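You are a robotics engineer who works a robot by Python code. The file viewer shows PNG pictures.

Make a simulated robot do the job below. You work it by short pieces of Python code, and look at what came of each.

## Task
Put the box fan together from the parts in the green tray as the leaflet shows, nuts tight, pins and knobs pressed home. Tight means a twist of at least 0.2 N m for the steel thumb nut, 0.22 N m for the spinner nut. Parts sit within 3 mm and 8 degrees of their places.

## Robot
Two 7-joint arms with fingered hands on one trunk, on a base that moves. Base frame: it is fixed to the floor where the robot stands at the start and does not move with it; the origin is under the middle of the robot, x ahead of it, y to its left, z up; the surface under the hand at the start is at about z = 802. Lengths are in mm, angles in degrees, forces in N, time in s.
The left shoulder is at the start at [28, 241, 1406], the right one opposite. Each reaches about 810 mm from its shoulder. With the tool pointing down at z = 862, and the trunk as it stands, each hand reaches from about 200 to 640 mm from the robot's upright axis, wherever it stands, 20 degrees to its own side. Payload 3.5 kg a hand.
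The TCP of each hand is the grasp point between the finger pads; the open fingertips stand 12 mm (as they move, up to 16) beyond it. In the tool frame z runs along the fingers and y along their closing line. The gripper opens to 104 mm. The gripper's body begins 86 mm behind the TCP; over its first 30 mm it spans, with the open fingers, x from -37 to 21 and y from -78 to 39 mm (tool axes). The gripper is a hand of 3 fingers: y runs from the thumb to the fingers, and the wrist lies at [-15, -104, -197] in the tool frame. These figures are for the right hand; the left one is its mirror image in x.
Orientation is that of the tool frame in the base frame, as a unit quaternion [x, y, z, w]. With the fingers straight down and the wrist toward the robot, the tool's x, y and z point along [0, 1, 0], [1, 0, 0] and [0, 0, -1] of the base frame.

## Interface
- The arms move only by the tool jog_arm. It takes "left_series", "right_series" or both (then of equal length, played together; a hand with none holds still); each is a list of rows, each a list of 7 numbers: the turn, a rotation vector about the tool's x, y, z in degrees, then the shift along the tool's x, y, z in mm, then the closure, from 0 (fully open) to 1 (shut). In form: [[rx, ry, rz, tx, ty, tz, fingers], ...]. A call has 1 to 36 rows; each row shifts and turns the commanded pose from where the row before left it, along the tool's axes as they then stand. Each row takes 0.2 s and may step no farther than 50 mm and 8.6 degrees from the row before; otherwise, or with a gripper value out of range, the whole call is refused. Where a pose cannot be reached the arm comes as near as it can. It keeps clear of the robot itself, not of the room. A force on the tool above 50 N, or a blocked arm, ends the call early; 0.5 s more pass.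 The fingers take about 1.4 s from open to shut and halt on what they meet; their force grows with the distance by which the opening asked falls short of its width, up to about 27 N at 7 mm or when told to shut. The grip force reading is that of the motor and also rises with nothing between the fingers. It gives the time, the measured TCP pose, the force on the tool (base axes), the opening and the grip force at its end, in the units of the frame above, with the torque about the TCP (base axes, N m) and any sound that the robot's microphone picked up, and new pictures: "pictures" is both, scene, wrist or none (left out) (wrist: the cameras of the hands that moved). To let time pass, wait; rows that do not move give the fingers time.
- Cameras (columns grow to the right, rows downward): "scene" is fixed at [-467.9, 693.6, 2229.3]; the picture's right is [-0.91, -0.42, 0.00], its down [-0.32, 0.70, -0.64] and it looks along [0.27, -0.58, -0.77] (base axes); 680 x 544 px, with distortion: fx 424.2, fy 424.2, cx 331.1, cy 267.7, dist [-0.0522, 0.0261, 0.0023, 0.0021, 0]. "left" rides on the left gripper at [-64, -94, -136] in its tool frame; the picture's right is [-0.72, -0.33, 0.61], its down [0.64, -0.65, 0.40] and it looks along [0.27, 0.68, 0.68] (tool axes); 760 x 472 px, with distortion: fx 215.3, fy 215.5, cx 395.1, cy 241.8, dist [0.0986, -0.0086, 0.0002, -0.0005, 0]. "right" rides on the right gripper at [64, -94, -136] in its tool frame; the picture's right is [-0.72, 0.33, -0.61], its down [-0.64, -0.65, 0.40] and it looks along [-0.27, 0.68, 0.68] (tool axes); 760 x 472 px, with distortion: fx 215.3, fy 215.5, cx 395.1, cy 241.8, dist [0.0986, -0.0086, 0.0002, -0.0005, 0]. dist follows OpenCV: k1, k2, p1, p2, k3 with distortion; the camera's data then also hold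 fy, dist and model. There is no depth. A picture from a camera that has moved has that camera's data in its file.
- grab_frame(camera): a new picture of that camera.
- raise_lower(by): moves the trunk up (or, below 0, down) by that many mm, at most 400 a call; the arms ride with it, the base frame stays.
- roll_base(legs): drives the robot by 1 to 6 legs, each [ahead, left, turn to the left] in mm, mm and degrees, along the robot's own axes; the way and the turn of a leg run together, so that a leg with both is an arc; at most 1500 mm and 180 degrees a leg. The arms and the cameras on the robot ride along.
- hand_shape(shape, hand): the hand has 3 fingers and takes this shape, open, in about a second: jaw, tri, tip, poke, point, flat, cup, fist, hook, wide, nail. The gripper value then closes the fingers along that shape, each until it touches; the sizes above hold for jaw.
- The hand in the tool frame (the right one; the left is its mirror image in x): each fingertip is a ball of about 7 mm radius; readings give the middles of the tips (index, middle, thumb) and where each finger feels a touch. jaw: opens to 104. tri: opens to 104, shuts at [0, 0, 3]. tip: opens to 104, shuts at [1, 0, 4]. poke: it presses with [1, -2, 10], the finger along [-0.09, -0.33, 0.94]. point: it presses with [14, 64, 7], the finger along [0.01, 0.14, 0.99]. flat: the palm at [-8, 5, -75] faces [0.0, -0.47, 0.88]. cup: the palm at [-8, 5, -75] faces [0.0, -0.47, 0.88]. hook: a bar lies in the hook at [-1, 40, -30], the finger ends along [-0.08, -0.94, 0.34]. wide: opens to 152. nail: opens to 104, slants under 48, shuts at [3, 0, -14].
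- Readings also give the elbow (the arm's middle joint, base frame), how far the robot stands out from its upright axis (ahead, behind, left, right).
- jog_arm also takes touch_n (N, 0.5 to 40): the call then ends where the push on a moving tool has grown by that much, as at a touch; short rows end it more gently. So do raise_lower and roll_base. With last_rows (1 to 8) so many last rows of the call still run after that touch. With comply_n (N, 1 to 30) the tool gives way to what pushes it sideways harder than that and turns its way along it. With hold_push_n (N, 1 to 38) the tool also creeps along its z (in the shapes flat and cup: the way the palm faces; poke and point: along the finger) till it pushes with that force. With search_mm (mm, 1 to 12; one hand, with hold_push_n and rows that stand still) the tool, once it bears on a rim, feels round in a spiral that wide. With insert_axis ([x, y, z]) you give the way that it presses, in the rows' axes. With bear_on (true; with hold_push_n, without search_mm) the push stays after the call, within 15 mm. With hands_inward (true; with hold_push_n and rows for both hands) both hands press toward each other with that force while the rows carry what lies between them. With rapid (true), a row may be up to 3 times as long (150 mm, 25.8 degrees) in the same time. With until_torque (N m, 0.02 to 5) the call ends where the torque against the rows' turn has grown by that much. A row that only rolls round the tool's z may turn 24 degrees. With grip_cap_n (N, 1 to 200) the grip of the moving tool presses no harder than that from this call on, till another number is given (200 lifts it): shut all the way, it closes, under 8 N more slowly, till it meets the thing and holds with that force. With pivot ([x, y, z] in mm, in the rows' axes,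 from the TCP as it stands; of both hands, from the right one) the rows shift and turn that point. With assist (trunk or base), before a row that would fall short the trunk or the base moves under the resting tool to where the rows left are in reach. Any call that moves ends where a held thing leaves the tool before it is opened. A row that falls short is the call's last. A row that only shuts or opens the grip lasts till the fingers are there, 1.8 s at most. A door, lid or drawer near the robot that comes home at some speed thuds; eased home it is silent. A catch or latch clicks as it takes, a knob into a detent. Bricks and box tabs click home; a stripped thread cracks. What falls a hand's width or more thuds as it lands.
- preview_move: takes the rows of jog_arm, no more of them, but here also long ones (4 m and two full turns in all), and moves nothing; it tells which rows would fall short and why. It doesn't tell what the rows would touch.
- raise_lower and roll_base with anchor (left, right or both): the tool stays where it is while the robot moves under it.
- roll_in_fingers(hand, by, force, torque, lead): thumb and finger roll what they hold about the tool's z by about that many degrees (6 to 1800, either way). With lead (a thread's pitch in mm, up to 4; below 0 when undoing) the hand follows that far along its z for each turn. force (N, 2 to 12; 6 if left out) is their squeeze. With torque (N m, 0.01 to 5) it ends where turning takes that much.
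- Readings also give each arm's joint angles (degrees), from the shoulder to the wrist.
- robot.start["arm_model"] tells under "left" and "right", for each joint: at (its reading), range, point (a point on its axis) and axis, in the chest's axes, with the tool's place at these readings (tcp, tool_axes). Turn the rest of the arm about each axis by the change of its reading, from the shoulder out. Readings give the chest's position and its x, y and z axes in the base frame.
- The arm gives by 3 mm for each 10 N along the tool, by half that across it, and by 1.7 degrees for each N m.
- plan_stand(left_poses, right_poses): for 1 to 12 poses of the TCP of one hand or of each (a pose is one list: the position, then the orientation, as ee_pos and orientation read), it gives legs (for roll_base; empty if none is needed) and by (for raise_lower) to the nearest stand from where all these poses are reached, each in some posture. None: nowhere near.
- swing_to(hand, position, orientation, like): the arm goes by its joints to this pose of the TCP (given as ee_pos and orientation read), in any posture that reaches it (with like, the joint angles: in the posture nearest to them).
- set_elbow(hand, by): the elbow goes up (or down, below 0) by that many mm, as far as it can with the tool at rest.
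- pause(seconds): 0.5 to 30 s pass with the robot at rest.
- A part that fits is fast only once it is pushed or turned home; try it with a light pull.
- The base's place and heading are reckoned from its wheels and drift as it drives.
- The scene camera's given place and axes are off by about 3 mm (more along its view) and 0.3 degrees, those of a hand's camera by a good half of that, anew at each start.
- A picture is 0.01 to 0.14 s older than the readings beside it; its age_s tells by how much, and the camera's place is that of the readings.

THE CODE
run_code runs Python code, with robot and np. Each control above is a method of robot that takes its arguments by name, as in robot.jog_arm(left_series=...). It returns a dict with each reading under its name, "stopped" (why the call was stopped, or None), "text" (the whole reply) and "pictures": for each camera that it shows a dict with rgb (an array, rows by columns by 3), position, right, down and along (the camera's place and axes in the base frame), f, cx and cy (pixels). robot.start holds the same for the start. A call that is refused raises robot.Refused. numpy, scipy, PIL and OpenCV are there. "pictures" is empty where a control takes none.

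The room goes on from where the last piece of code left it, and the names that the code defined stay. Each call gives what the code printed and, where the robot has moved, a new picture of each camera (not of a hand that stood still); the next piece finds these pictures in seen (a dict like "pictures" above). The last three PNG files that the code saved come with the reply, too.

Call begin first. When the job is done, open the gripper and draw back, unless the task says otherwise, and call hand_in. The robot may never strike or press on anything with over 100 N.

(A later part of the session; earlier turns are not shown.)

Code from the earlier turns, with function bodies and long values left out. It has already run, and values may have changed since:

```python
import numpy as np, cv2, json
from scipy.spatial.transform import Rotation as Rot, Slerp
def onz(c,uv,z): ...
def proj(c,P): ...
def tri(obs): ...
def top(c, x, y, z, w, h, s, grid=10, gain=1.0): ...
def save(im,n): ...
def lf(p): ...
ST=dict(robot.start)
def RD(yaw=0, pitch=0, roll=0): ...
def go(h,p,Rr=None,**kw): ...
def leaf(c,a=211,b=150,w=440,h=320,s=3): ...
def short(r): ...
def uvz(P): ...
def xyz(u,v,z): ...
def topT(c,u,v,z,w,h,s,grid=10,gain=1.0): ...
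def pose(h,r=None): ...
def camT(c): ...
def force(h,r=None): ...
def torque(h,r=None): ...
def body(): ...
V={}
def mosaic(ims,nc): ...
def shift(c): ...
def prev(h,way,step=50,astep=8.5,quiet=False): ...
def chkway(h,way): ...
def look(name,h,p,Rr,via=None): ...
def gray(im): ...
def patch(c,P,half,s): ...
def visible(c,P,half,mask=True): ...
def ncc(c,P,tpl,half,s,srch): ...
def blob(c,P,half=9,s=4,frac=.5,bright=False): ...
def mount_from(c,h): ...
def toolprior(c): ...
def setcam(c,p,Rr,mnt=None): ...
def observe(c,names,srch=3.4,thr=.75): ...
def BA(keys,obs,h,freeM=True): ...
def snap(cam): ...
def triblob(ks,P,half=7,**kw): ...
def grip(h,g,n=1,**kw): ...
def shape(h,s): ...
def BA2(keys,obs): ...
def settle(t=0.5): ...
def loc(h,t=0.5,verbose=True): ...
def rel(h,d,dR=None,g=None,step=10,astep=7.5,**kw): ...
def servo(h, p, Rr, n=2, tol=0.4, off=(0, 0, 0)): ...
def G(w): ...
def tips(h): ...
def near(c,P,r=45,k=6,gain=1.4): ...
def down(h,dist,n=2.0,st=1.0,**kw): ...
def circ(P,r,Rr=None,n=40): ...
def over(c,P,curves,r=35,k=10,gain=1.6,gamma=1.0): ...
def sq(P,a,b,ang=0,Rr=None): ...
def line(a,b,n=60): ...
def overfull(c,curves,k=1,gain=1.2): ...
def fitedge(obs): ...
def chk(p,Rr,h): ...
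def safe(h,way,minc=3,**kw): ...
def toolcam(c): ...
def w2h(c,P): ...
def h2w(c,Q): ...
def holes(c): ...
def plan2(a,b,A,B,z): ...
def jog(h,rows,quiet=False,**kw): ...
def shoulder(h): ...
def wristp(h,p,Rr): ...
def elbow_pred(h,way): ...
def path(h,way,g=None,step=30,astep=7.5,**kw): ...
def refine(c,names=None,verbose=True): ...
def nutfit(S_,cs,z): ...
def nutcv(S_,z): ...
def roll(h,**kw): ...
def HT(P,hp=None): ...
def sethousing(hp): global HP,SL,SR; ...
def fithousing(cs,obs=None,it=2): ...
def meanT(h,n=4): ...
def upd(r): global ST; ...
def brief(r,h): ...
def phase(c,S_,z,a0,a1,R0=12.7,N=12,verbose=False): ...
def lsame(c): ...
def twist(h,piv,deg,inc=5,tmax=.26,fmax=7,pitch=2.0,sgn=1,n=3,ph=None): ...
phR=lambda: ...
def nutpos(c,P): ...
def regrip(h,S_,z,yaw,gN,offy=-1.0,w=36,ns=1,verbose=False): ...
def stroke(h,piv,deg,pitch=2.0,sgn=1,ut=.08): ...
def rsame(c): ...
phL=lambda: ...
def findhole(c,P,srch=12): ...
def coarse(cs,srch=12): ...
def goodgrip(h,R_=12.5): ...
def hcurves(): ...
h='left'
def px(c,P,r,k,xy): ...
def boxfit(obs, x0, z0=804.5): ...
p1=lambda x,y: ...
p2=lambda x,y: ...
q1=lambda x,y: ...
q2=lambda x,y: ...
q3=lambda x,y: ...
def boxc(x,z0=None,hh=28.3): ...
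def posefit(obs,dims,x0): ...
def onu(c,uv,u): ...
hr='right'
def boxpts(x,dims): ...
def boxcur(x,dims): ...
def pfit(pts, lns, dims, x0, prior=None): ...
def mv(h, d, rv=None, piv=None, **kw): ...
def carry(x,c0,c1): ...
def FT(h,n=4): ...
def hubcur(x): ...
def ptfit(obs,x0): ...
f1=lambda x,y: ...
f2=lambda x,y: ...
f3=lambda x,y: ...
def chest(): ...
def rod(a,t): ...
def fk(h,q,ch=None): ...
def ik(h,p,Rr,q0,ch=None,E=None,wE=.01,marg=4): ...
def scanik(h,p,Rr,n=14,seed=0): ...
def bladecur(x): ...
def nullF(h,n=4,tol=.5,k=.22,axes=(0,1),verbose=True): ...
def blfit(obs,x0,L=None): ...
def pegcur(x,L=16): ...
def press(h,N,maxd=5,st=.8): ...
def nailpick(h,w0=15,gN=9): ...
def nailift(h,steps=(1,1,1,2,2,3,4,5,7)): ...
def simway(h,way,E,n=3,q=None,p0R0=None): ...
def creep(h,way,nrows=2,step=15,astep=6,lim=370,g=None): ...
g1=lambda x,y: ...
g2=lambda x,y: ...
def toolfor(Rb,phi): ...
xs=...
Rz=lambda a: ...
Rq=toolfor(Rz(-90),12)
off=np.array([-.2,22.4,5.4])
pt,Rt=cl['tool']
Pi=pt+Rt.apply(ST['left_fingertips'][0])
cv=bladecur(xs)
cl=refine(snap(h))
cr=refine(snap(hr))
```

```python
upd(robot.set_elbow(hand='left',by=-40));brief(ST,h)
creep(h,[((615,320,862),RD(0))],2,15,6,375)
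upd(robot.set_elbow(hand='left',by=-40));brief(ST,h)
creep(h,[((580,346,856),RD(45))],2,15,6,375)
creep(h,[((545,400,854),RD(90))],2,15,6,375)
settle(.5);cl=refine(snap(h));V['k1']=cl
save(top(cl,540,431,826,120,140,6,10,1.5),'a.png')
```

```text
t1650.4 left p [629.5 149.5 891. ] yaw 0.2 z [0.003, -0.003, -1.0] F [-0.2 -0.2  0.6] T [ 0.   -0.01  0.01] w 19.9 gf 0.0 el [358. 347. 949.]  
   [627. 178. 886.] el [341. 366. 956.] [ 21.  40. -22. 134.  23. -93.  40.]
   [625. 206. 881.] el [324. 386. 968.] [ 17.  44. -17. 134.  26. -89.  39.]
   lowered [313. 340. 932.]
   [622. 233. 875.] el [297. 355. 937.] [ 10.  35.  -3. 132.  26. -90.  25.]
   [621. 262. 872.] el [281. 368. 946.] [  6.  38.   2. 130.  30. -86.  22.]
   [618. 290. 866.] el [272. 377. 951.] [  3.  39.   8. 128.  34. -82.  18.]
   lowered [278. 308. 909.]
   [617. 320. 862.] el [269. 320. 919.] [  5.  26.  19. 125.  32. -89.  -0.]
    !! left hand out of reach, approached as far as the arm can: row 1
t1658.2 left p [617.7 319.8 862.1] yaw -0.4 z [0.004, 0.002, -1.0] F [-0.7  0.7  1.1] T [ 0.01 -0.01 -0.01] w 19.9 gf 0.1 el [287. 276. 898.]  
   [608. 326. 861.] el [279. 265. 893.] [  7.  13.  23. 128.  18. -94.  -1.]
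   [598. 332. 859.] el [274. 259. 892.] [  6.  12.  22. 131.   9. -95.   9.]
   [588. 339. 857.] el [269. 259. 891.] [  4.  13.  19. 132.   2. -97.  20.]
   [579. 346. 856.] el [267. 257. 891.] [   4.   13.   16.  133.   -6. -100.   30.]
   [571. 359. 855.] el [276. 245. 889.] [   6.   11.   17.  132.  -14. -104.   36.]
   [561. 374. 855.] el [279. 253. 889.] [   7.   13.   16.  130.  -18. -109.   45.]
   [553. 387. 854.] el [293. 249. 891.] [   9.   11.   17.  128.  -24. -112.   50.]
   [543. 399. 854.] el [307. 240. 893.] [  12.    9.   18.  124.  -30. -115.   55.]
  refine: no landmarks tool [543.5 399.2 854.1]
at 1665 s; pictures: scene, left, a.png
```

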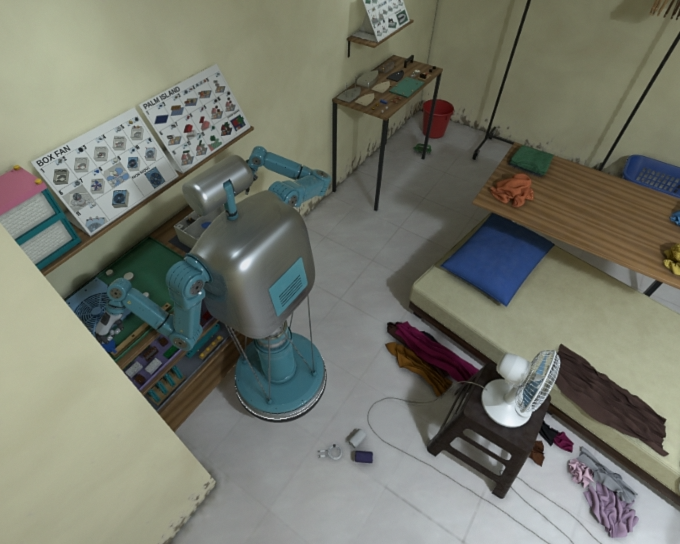

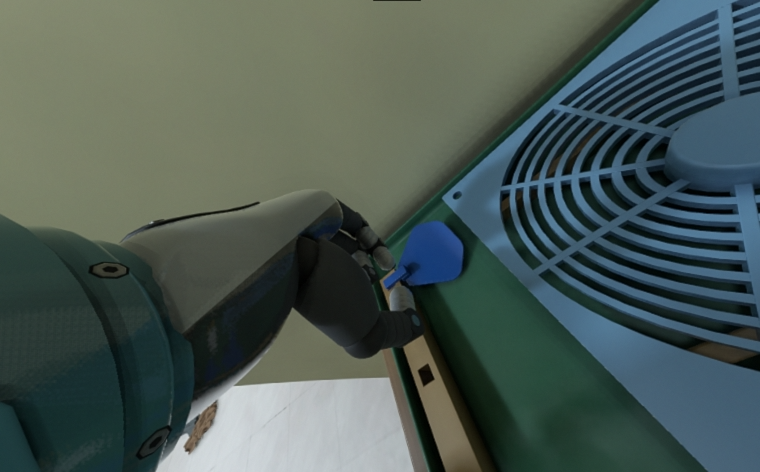

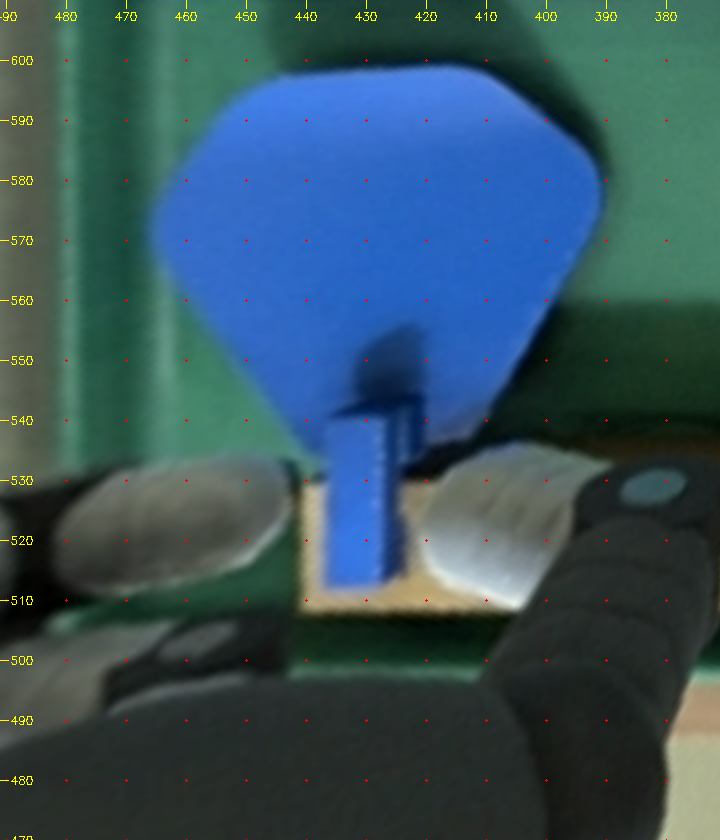

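```python
creep(h,[((523.5,433,845),RD(90)),((523.5,433,829),RD(90))],3,10,6,375)
settle(.5);tips(h);cl=refine(snap(h));V['k2']=cl
print(tri([(V['k1'],proj(V['k1'],[512.3,437,826])),(cl,proj(cl,[512.3,437,826]))]))
save(mosaic([top(cl,528,431,826.5,70,70,9,10,1.5),near(cl,[520,432,826],35,9,1.5)],2),'a.png')
```

```text
[533. 421. 850.] el [295. 250. 893.] [  10.   10.   22.  124.  -28. -113.   53.]
   [524. 434. 837.] el [284. 247. 891.] [   8.   10.   25.  123.  -26. -109.   53.]
   [524. 434. 829.] el [282. 246. 890.] [   7.   10.   25.  122.  -26. -108.   54.]
  tips [[-3.0, 17.8, -13.8], [9.6, -4.7, -47.0], [-3.4, -18.3, -14.5]]
  refine: no landmarks tool [523.89 434.27 829.21]
(array([512.3, 437. , 826. ]), [0.0, 0.0])
at 1668 s; pictures: scene, left, a.png
```

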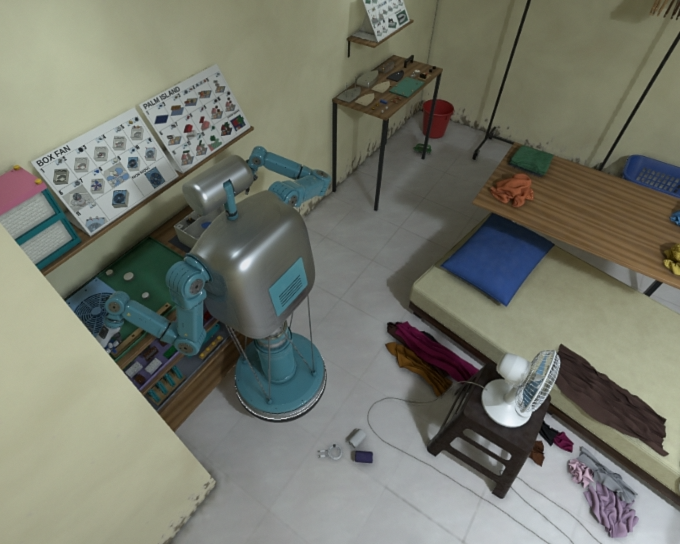

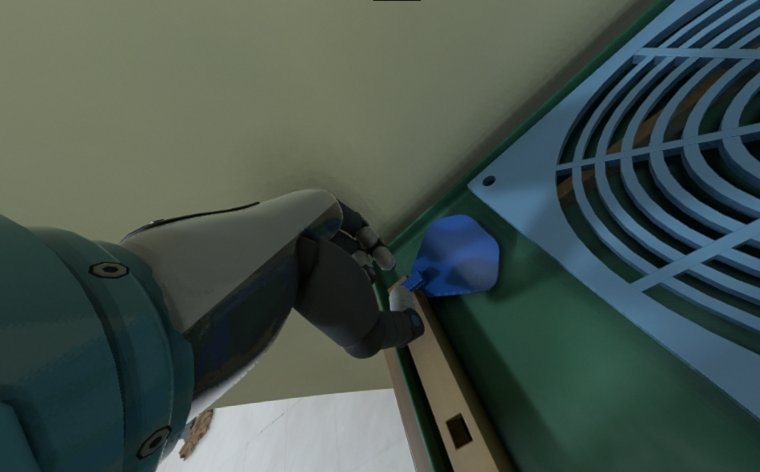

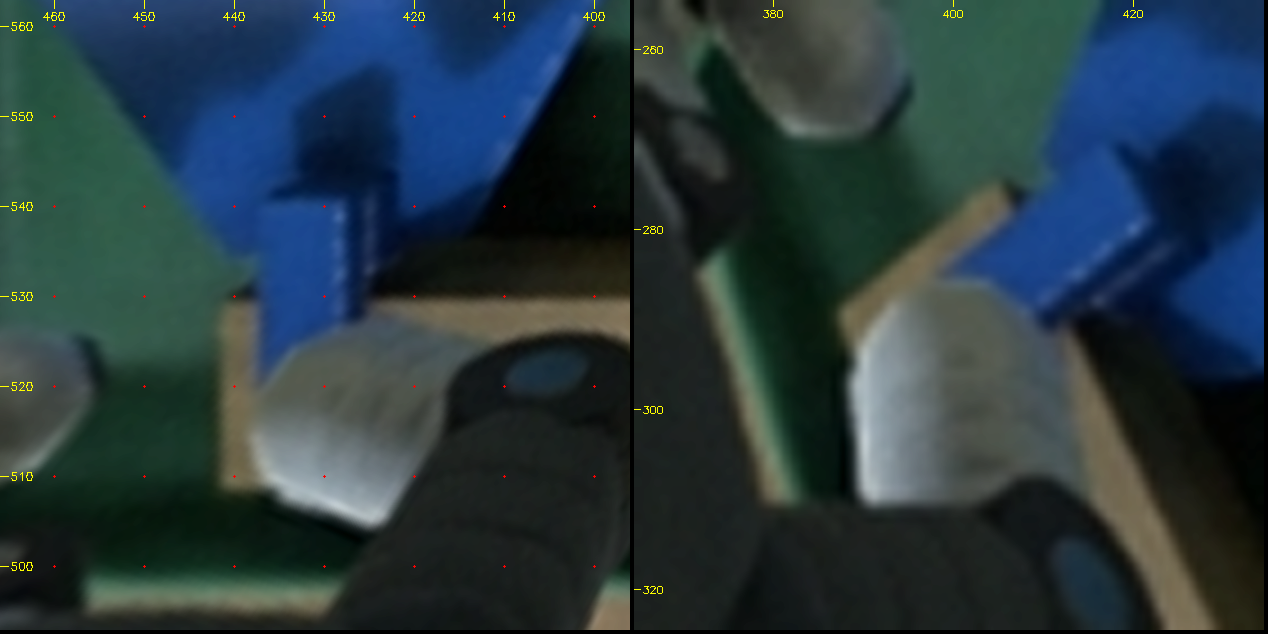

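```python
rel(h,[-3,-.5,-5],step=3,quiet=True)
nailpick(h,17,8)
cl=snap(h);save(near(cl,[525,432,826],45,8,1.5),'a.png')
```

```text
t1673.6 left p [522.8 433.4 816.2] yaw 90.1 z [-0.004, -0.002, -1.0] F [0.1 0.7 0.7] T [-0.03  0.    0.02] w 18.2 gf 0.2 el [274. 239. 891.] touch [None, None, [-3.5, -16.8, -6.5]] STOP:stopped in row 16 (left hand): the force on the tool changed by as much as was asked; the commanded pose now l
t1675.3 left p [521.3 432.1 816.3] yaw 90.1 z [-0.004, -0.0, -1.0] F [ 0.  -0.5  0.6] T [-0.03 -0.02  0.  ] w 8.2 gf 4.8 el [274. 239. 891.] touch [[-1.7, 3.6, -9.7], None, [-2.1, -6.0, -10.8]] 
  tips [[-3.9, 9.4, -15.0], [8.0, -3.7, -54.8], [-1.8, -11.7, -16.1]]
   F [ 0.05 -0.69  1.62] p [521.3 432.1 816.6]
   F [-1.02 -1.13  2.61] p [520.6 433.7 816.9]
   F [-0.43 -0.38  2.34] p [520.5 433.7 816.9]
t1678.5 left p [520.6 433.7 816.9] yaw 90.1 z [-0.004, -0.0, -1.0] F [0.  0.  2.9] T [-0.03 -0.01  0.02] w 6.6 gf 8.0 el [274. 239. 891.] touch [[-1.4, 3.7, -9.1], None, [-1.1, -5.8, -9.0]] 
  tips [[-3.3, 9.0, -14.4], [7.6, -1.2, -58.5], [-3.1, -12.5, -14.9]]
   F [-0.92 -0.49  3.54] p [520.4 433.5 817. ]
   F [-0.37 -0.6   2.96] p [520.4 433.5 817. ]
   F [-0.32 -0.85  2.46] p [520.3 433.4 817.1]
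   F [-0.28 -0.55  2.75] p [520.3 433.4 817.1]
at 1682 s; pictures: scene, left, a.png
```

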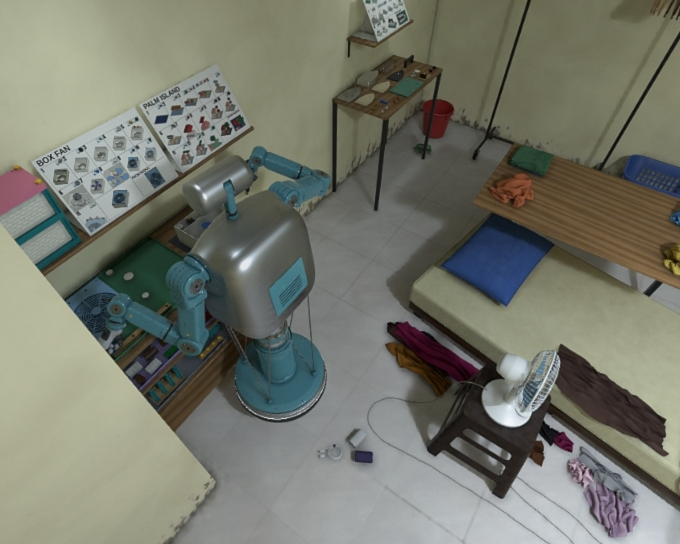

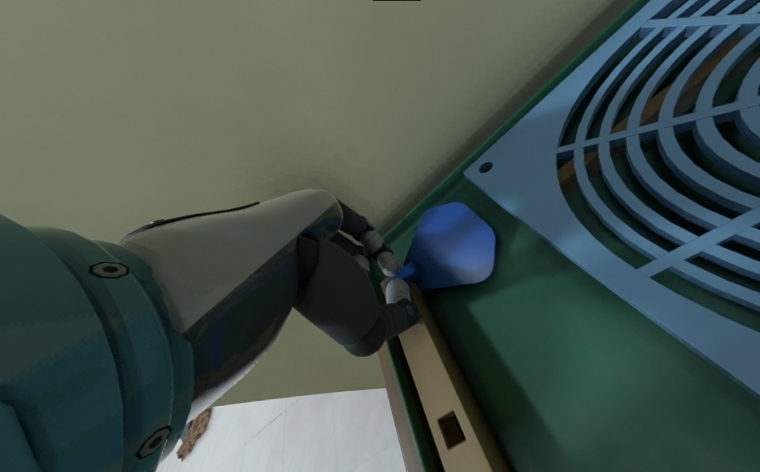

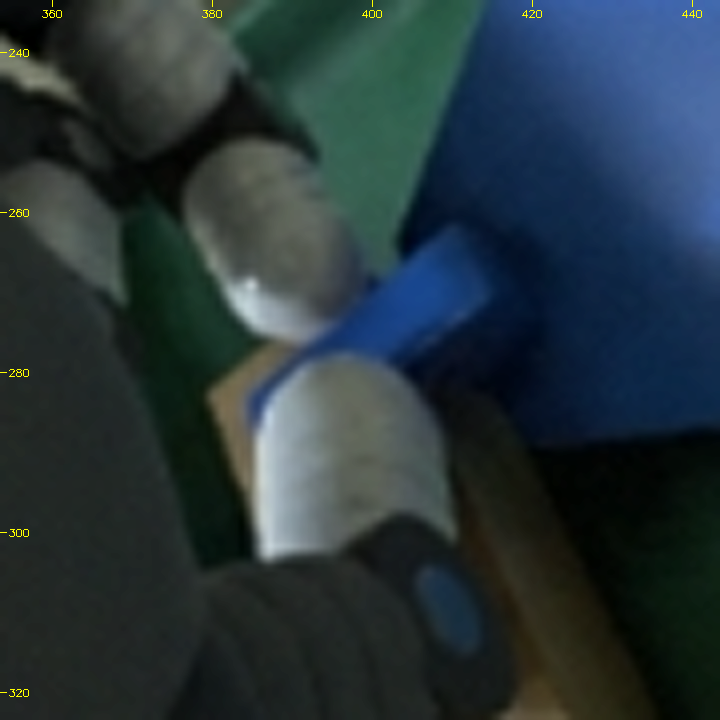

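```python
ok=nailift(h,(1.2,1.2,1.5,2,2))
z=pose(h)[0][2]
if ok and z<825.6: ok=nailift(h,(826-z,))
tips(h);cl=snap(h);V['k3']=cl;save(mosaic([near(cl,[525,432,830],45,8,1.5),top(cl,540,431,835,100,110,6.5,10,1.5)],2),'a.png')
```

```text
z 817.4 F [-0.1 -0.5  0.9] w 6.5 [[0.1, 3.7, -8.6], None, [-1.2, -6.3, -9.2]]
   z 817.6 F [-0.  -0.1 -0.5] w 5.7 [[1.0, 4.0, -8.2], None, [0.3, -6.4, -7.6]]
   z 818.8 F [ 0.4  0.  -0.4] w 5.7 [[-0.2, 4.7, -7.4], None, [0.2, -6.3, -8.7]]
   z 821.2 F [ 0.3 -0.5  0. ] w 5.6 [[-0.2, 3.3, -8.8], None, [-1.0, -5.6, -8.5]]
   z 822.1 F [ 0.2 -0.5 -0.1] w 6.3 [[0.0, 4.3, -7.8], None, [0.8, -6.6, -7.7]]
   z 826.4 F [-0.2  0.  -0.8] w 6.4 [[-0.5, 3.5, -9.1], None, [-1.1, -6.2, -7.8]]
  tips [[-3.3, 9.0, -14.4], [7.6, -1.6, -59.1], [-3.8, -10.7, -15.2]]
at 1689 s; pictures: scene, left, a.png
```

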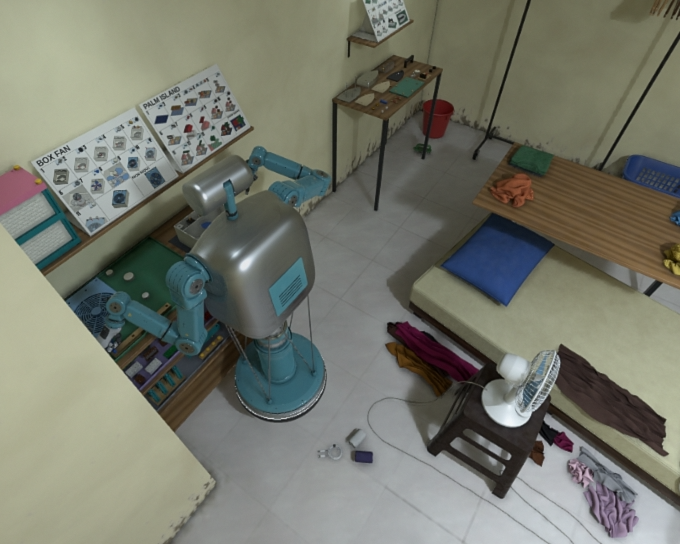

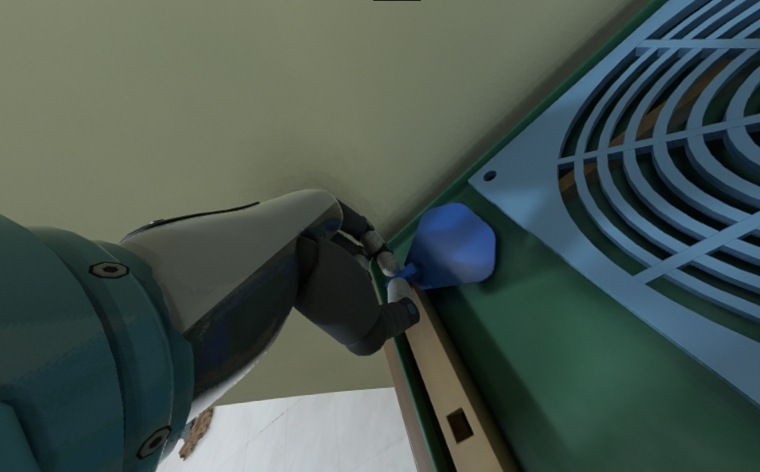

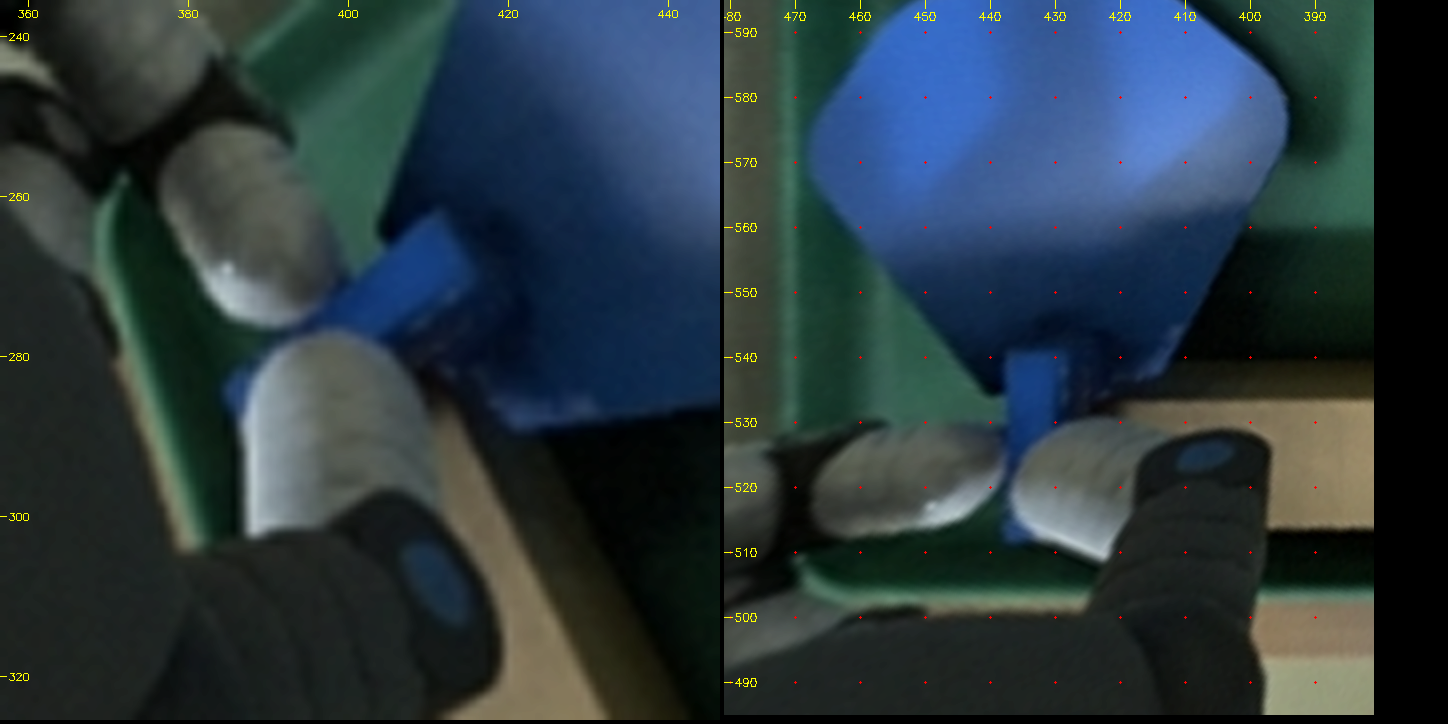

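```python
mv(h,[0,0,0],[0,6,0],np.array([517,432.4,819]),step=2,astep=2)
F,T=FT(h,2)
grip(h,1.0,3,grip_cap_n=3);grip(h,1.0,4,grip_cap_n=1)
grip(h,G(24),1);settle(.5)
cl=snap(h);V['k4']=cl;save(mosaic([near(cl,[525,432,830],45,8,1.5),top(cl,540,431,835,100,110,6.5,10,1.5)],2),'a.png')
```

```text
t1689.8 left p [521.1 432.7 826.4] yaw 90.2 z [-0.104, -0.004, -0.995] F [-1.8  0.9 -0.2] T [-0.02 -0.03 -0.02] w 6.5 gf 8.1 el [291. 252. 894.] touch [[-1.0, 3.7, -9.1], None, [-1.3, -6.0, -8.0]] 
F [-2.35  0.24 -0.22] T [ 0.01 -0.03 -0.02] p [521.1 432.5 826.4] [[-0.8, 3.8, -9.6], None, [-1.0, -5.9, -8.1]]
t1691.8 left p [521.7 432.4 826.5] yaw 90.2 z [-0.102, -0.005, -0.995] F [-1.4  0.5  0.5] T [-0.01 -0.    0.01] w 6.4 gf 3.1 el [294. 250. 894.] touch [[0.3, 3.9, -8.4], None, [-1.1, -6.4, -7.4]] 
t1692.9 left p [521.8 432.3 826.4] yaw 90.2 z [-0.104, -0.006, -0.995] F [-0.   0.4  0.1] T [-0.01  0.01 -0.01] w 6.5 gf 1.5 el [294. 250. 894.] touch [[-0.3, 3.9, -8.1], None, [-0.8, -6.3, -7.9]] 
t1694.2 left p [521.7 432.4 826.4] yaw 90.2 z [-0.104, -0.006, -0.995] F [-0.  -0.2  0.1] T [ 0.01 -0.03  0.  ] w 23.3 gf 0.1 el [294. 250. 894.]
at 1695 s; pictures: scene, left, a.png
```

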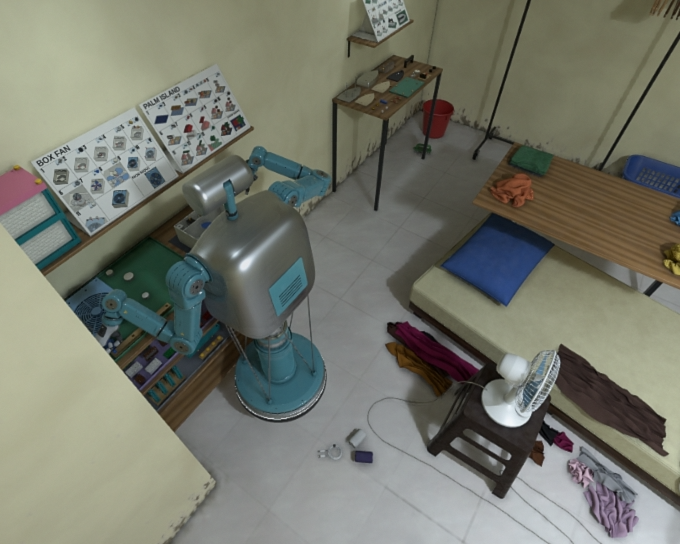

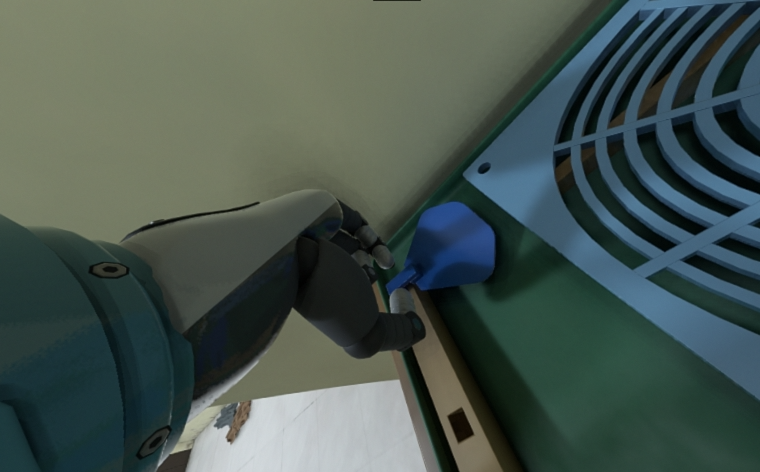

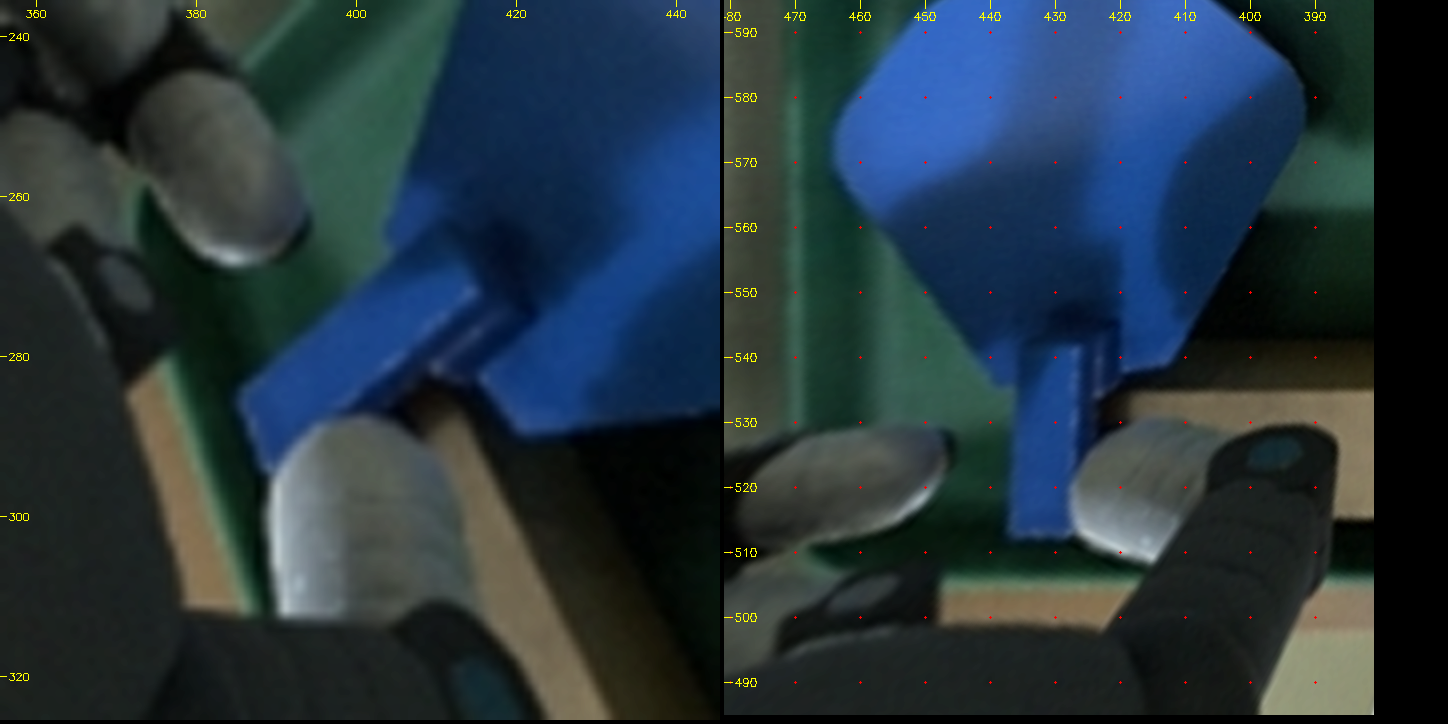

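```python
rel(h,[0,0,16],step=4,quiet=True)
creep(h,[((535,405,862),RD(90))],3,12,6,375)
shape(h,'tip');grip(h,G(28),1,grip_cap_n=5,quiet=True);tips(h)
settle(.5);c1=snap(h);V['k5']=c1
creep(h,[((518,431,858),RD(90))],3,12,6,375)
settle(.5);c2=snap(h);V['k6']=c2
P=[525,432,833]
save(mosaic([over(c1,P,[],28,12,1.8),over(c2,P,[],28,12,1.8),over(V['k4'],P,[],28,12,1.8)],2),'a.png')
```

```text
[530. 410. 858.] el [306. 239. 890.] [  12.    9.   22.  126.  -31. -115.   50.]
   [534. 404. 864.] el [307. 234. 890.] [  12.    8.   21.  127.  -32. -115.   51.]
  tips [[-0.1, 20.6, 4.0], [7.7, -3.5, -47.2], [-0.4, -21.8, 2.9]]
   [517. 433. 857.] el [294. 248. 890.] [   9.   10.   26.  127.  -27. -112.   49.]
at 1703 s; pictures: scene, left, a.png
```

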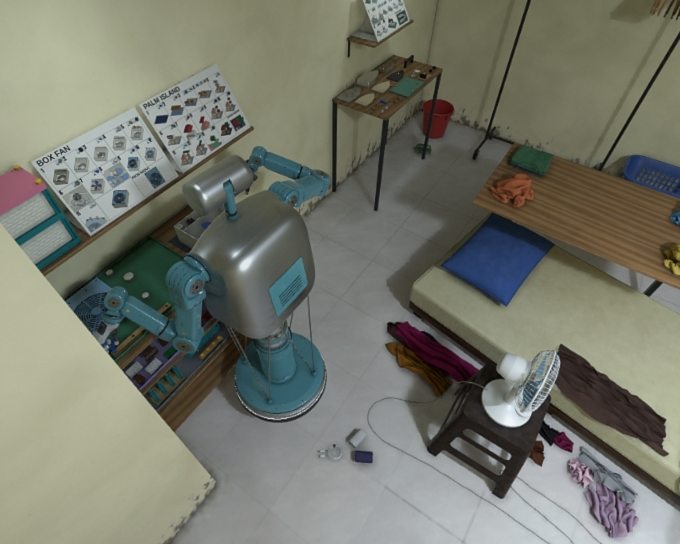

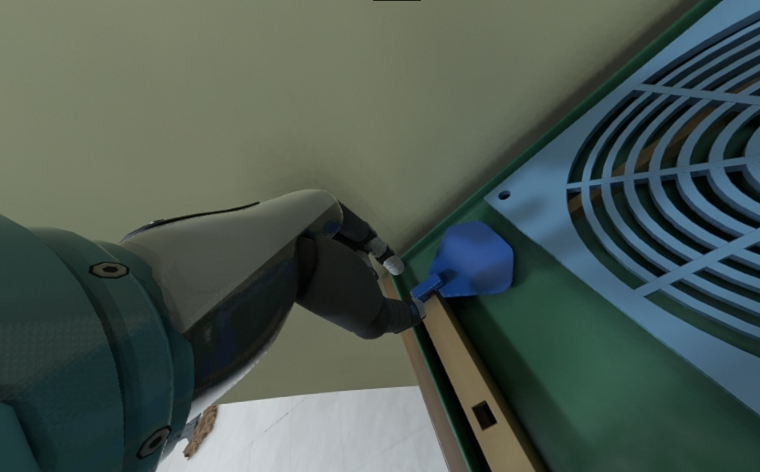

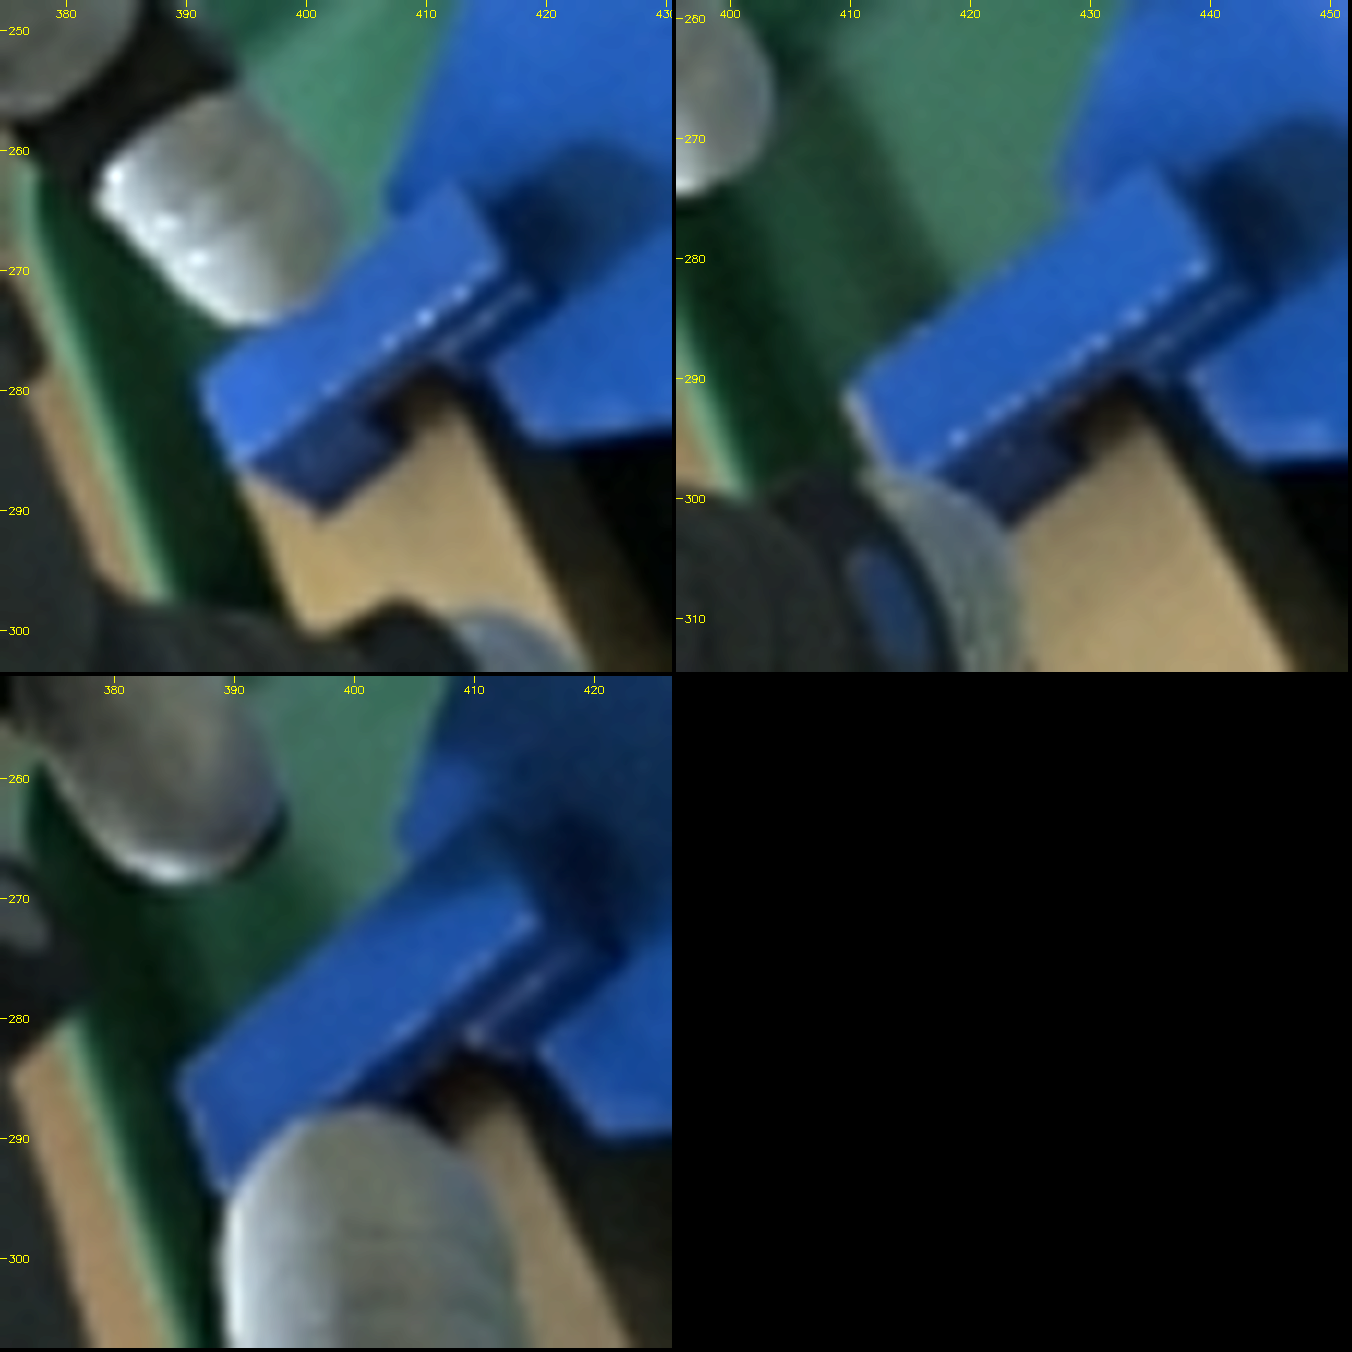

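```python
c3=V['k4']
obs=[(c1,'til',(391,279)),(c1,'tir',(394.5,286.5)),(c1,'tol',(412,262.5)),(c1,'tor',(416,269.3)),(c2,'til',(409.8,290.5)),(c2,'tol',(435,272)),(c2,'tor',(440,280.5)),(c3,'til',(385.5,285)),(c3,'tir',(389,295)),(c3,'tol',(411,263)),(c3,'tor',(415.3,271.8))]
bt,rr,xb=blfit(obs,[518,432,831,0,0,0],L=16)
print(onz(c1,(401.5,290.5),822),onz(c1,(408.5,284.5),822))
Hc=onz(c1,(401.5,290.5),822)
for z in (832,834,835,836,838): print(z,onz(c1,(394.5,286.5),z))
```

```text
peg top [515.1  434.79 827.22] bottom [514.29 434.91 811.24] rot rel [0.43 2.88 0.  ] L 16.0 rms 0.37
[511.71 428.01 822.  ] [521.68 428.36 822.  ]
832 [511.22 430.18 832.  ]
834 [512.28 428.73 834.  ]
835 [512.81 428.01 835.  ]
836 [513.34 427.29 836.  ]
838 [514.4  425.84 838.  ]
at 1703 s; pictures: none, as the robot has not moved
```

```python
a=onz(c2,(409.8,290.5),834.8);b=onz(c2,(435,272),832.5);d=onz(c2,(440,280.5),832.5);print(a,b,d,c2['tool'][0],pose(h)[0])
pc=a+np.array([4.7,-4.7,0]);print(pc)
tg=np.array([pc[0]+.3-1,pc[1]+.8,842])
path(h,[(tg,RD(90))],step=5)
grip(h,G(20),2,quiet=True)
down(h,9,1.5,.7);tips(h)
cl=snap(h);save(near(cl,[520,432,830],40,9,1.5),'a.png')
```

```text
[511.91 437.78 834.8 ] [539.94 438.18 832.5 ] [539.81 428.87 832.5 ] [517.43 432.7  857.63] [517.45 433.05 857.3 ]
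[516.61 433.08 834.8 ]
t1703.8 left p [516.7 432.5 842.4] yaw 90.1 z [0.002, -0.002, -1.0] F [ 0.2 -0.4 -0.2] T [-0.01 -0.   -0.01] w 28.9 gf 0.1 el [283. 237. 888.]  
t1708.5 left p [517.  432.  835.5] yaw 90.1 z [0.002, -0.004, -1.0] F [-0.2  0.2  0.5] T [-0.01 -0.03 -0.01] w 20.1 gf 0.0 el [280. 235. 887.] touch [None, None, [-2.8, -20.2, 12.3]] STOP:stopped in row 13 (left hand): the force on the tool changed by as much as was asked; the commanded pose now l
  tips [[-1.3, 15.0, 4.3], [9.3, -4.1, -46.5], [0.3, -18.4, 3.4]]
at 1708 s; pictures: scene, left, a.png
```

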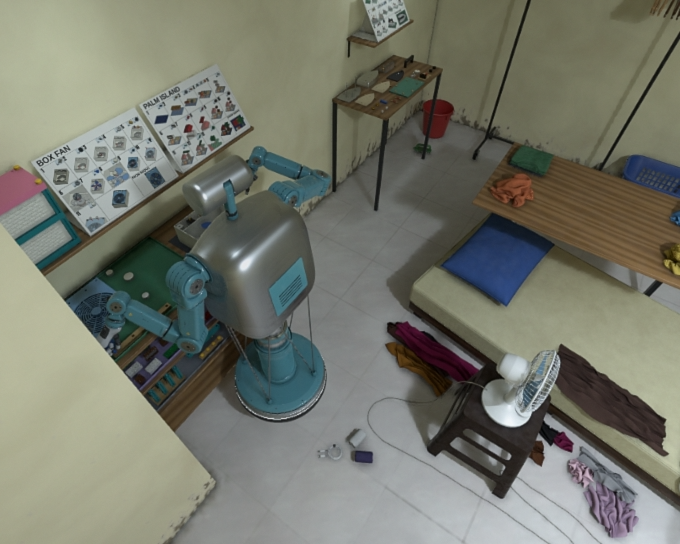

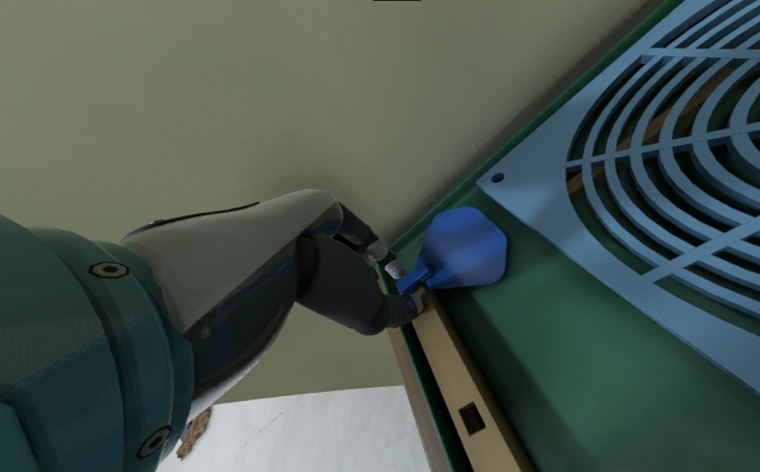

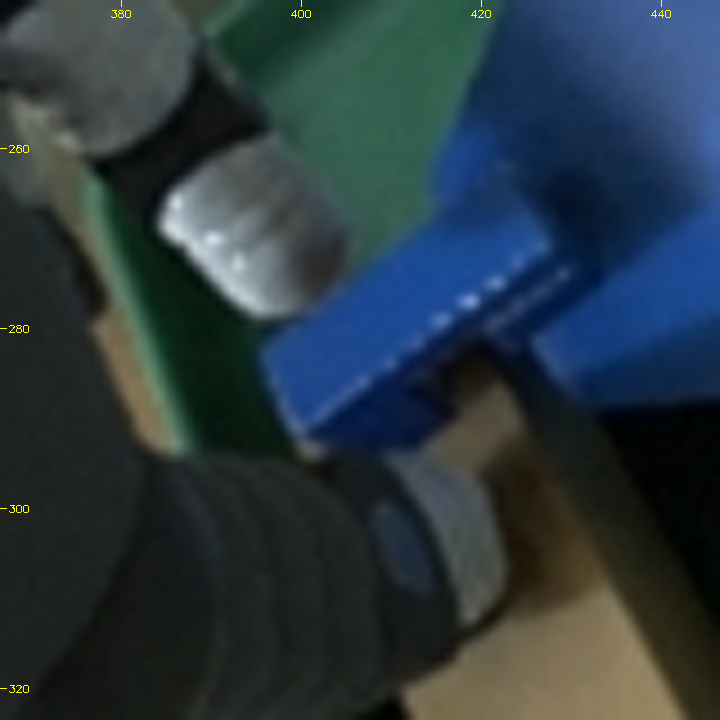

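```python
rel(h,[-.6,1.4,.2],quiet=True)
grip(h,1.0,4,grip_cap_n=5);tips(h)
nullF(h)
grip(h,1.0,2,grip_cap_n=8);tips(h)
nullF(h);brief(ST,h)
cl=snap(h);save(near(cl,[520,432,830],40,9,1.5),'a.png')
```

```text
t1710.7 left p [514.9 433.7 835.4] yaw 90.1 z [0.002, -0.002, -1.0] F [-0.1 -0.6  0.5] T [-0.04  0.    0.03] w 4.5 gf 5.2 el [279. 234. 886.] touch [[-1.4, 4.8, 5.0], None, [0.2, -6.0, 4.1]] 
  tips [[-1.3, 8.7, 4.6], [9.1, -3.2, -54.0], [-0.4, -11.6, 3.2]]
   F [-0.15 -0.73  0.45] p [514.9 433.7 835.4]
   F [-0.15 -0.93  0.54] p [514.9 433.7 835.4]
   F [-0.04 -0.6   0.67] p [514.9 433.7 835.4]
   F [-0.22 -0.88  0.39] p [514.9 433.7 835.4]
t1714.8 left p [515.1 433.2 835.7] yaw 90.1 z [0.002, -0.002, -1.0] F [-0.9  1.   0.5] T [ 0.05 -0.03  0.01] w 4.0 gf 7.8 el [284. 237. 887.] touch [[-2.0, 5.9, 6.1], None, [0.0, -5.1, 3.5]] 
  tips [[-1.3, 8.7, 4.6], [8.9, -2.2, -56.6], [-0.6, -10.6, 2.9]]
   F [-1.29  0.9   0.65] p [516.9 432.1 835.2]
   F [-0.85  0.6  -0.27] p [516.8 432.2 835.2]
   F [-0.95  0.67  0.16] p [516.8 432.2 835.2]
   F [-0.94  0.14  0.91] p [516.8 432.2 835.2]
t1718.5 left p [516.4 432.6 835.1] yaw 89.9 z [0.002, -0.004, -1.0] F [ 0.6 -1.3  0.2] T [-0.02 -0.   -0.02] w 4.1 gf 7.8 el [282. 236. 884.] touch [[-0.7, 4.8, 4.7], None, [-0.4, -7.0, 4.2]]
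at 1718 s; pictures: scene, left, a.png
```

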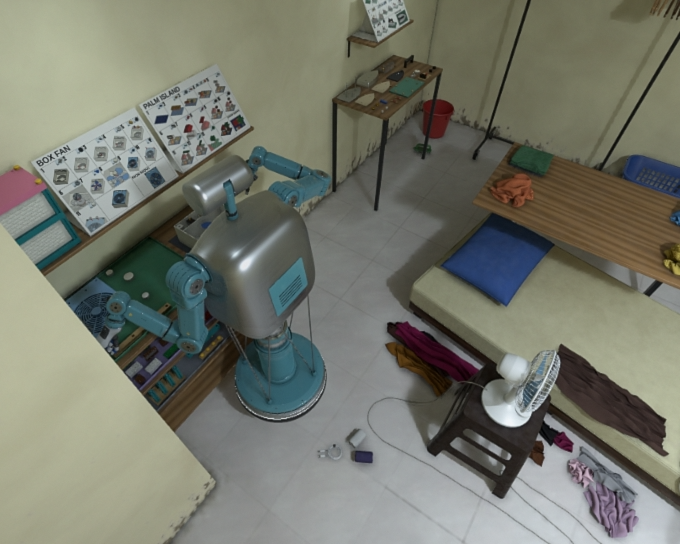

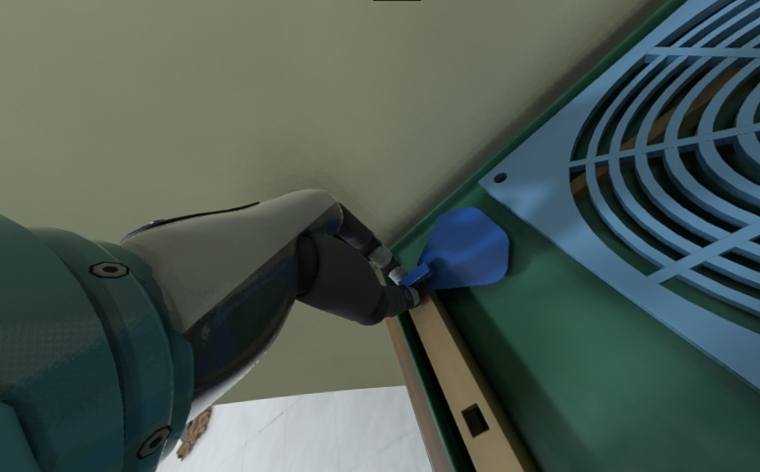

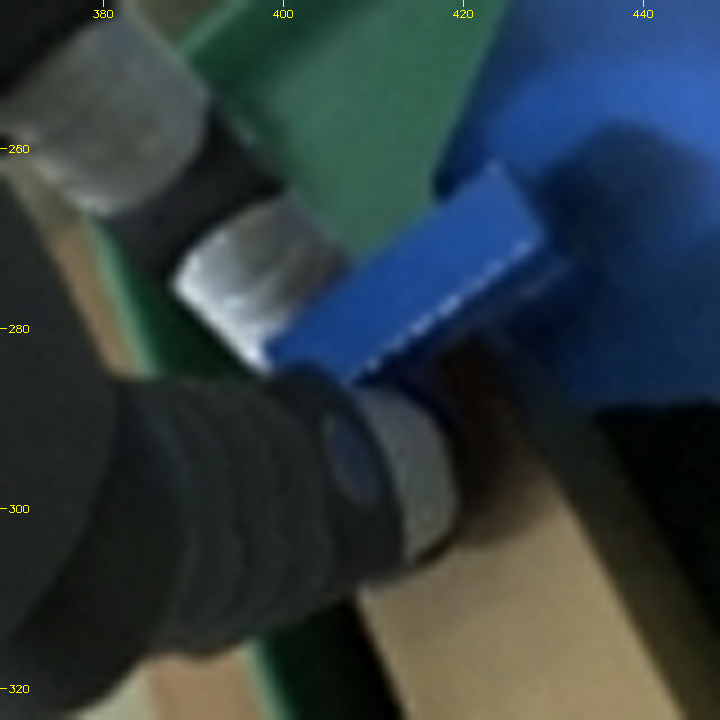

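```python
ok=nailift(h,(1.5,1.5,2,2,3,4,6))
tips(h);cl=snap(h);save(near(cl,pose(h)[0]+[5,0,-5],40,9,1.5),'a.png')
```

```text
z 836.7 F [ 0.  -0.  -0.3] w 4.0 [[-1.6, 4.3, 3.8], None, [0.0, -6.5, 4.1]]
   z 838.1 F [ 0.4 -0.1 -0.1] w 4.0 [[-1.1, 4.4, 4.3], None, [-0.1, -6.2, 3.3]]
   z 839.5 F [-0.   0.  -0.3] w 4.0 [[-1.0, 3.8, 4.2], None, [-0.2, -5.6, 3.8]]
   z 842.2 F [-0.1 -0.3  0.3] w 4.0 [[-0.5, 4.0, 4.8], None, [-0.5, -5.9, 3.6]]
   z 845.0 F [ 0.   0.1 -0.2] w 4.0 [[-1.7, 3.8, 3.7], None, [-0.5, -4.9, 4.4]]
   z 849.2 F [-0.2 -0.  -0. ] w 4.0 [[-1.0, 3.7, 3.4], None, [-0.5, -5.7, 3.9]]
   z 855.5 F [ 0.1  0.4 -0.2] w 4.0 [[-0.3, 4.0, 3.8], None, [-0.1, -6.4, 4.5]]
  tips [[-1.3, 8.7, 4.6], [9.0, -1.7, -57.7], [-0.6, -10.6, 2.9]]
at 1727 s; pictures: scene, left, a.png
```

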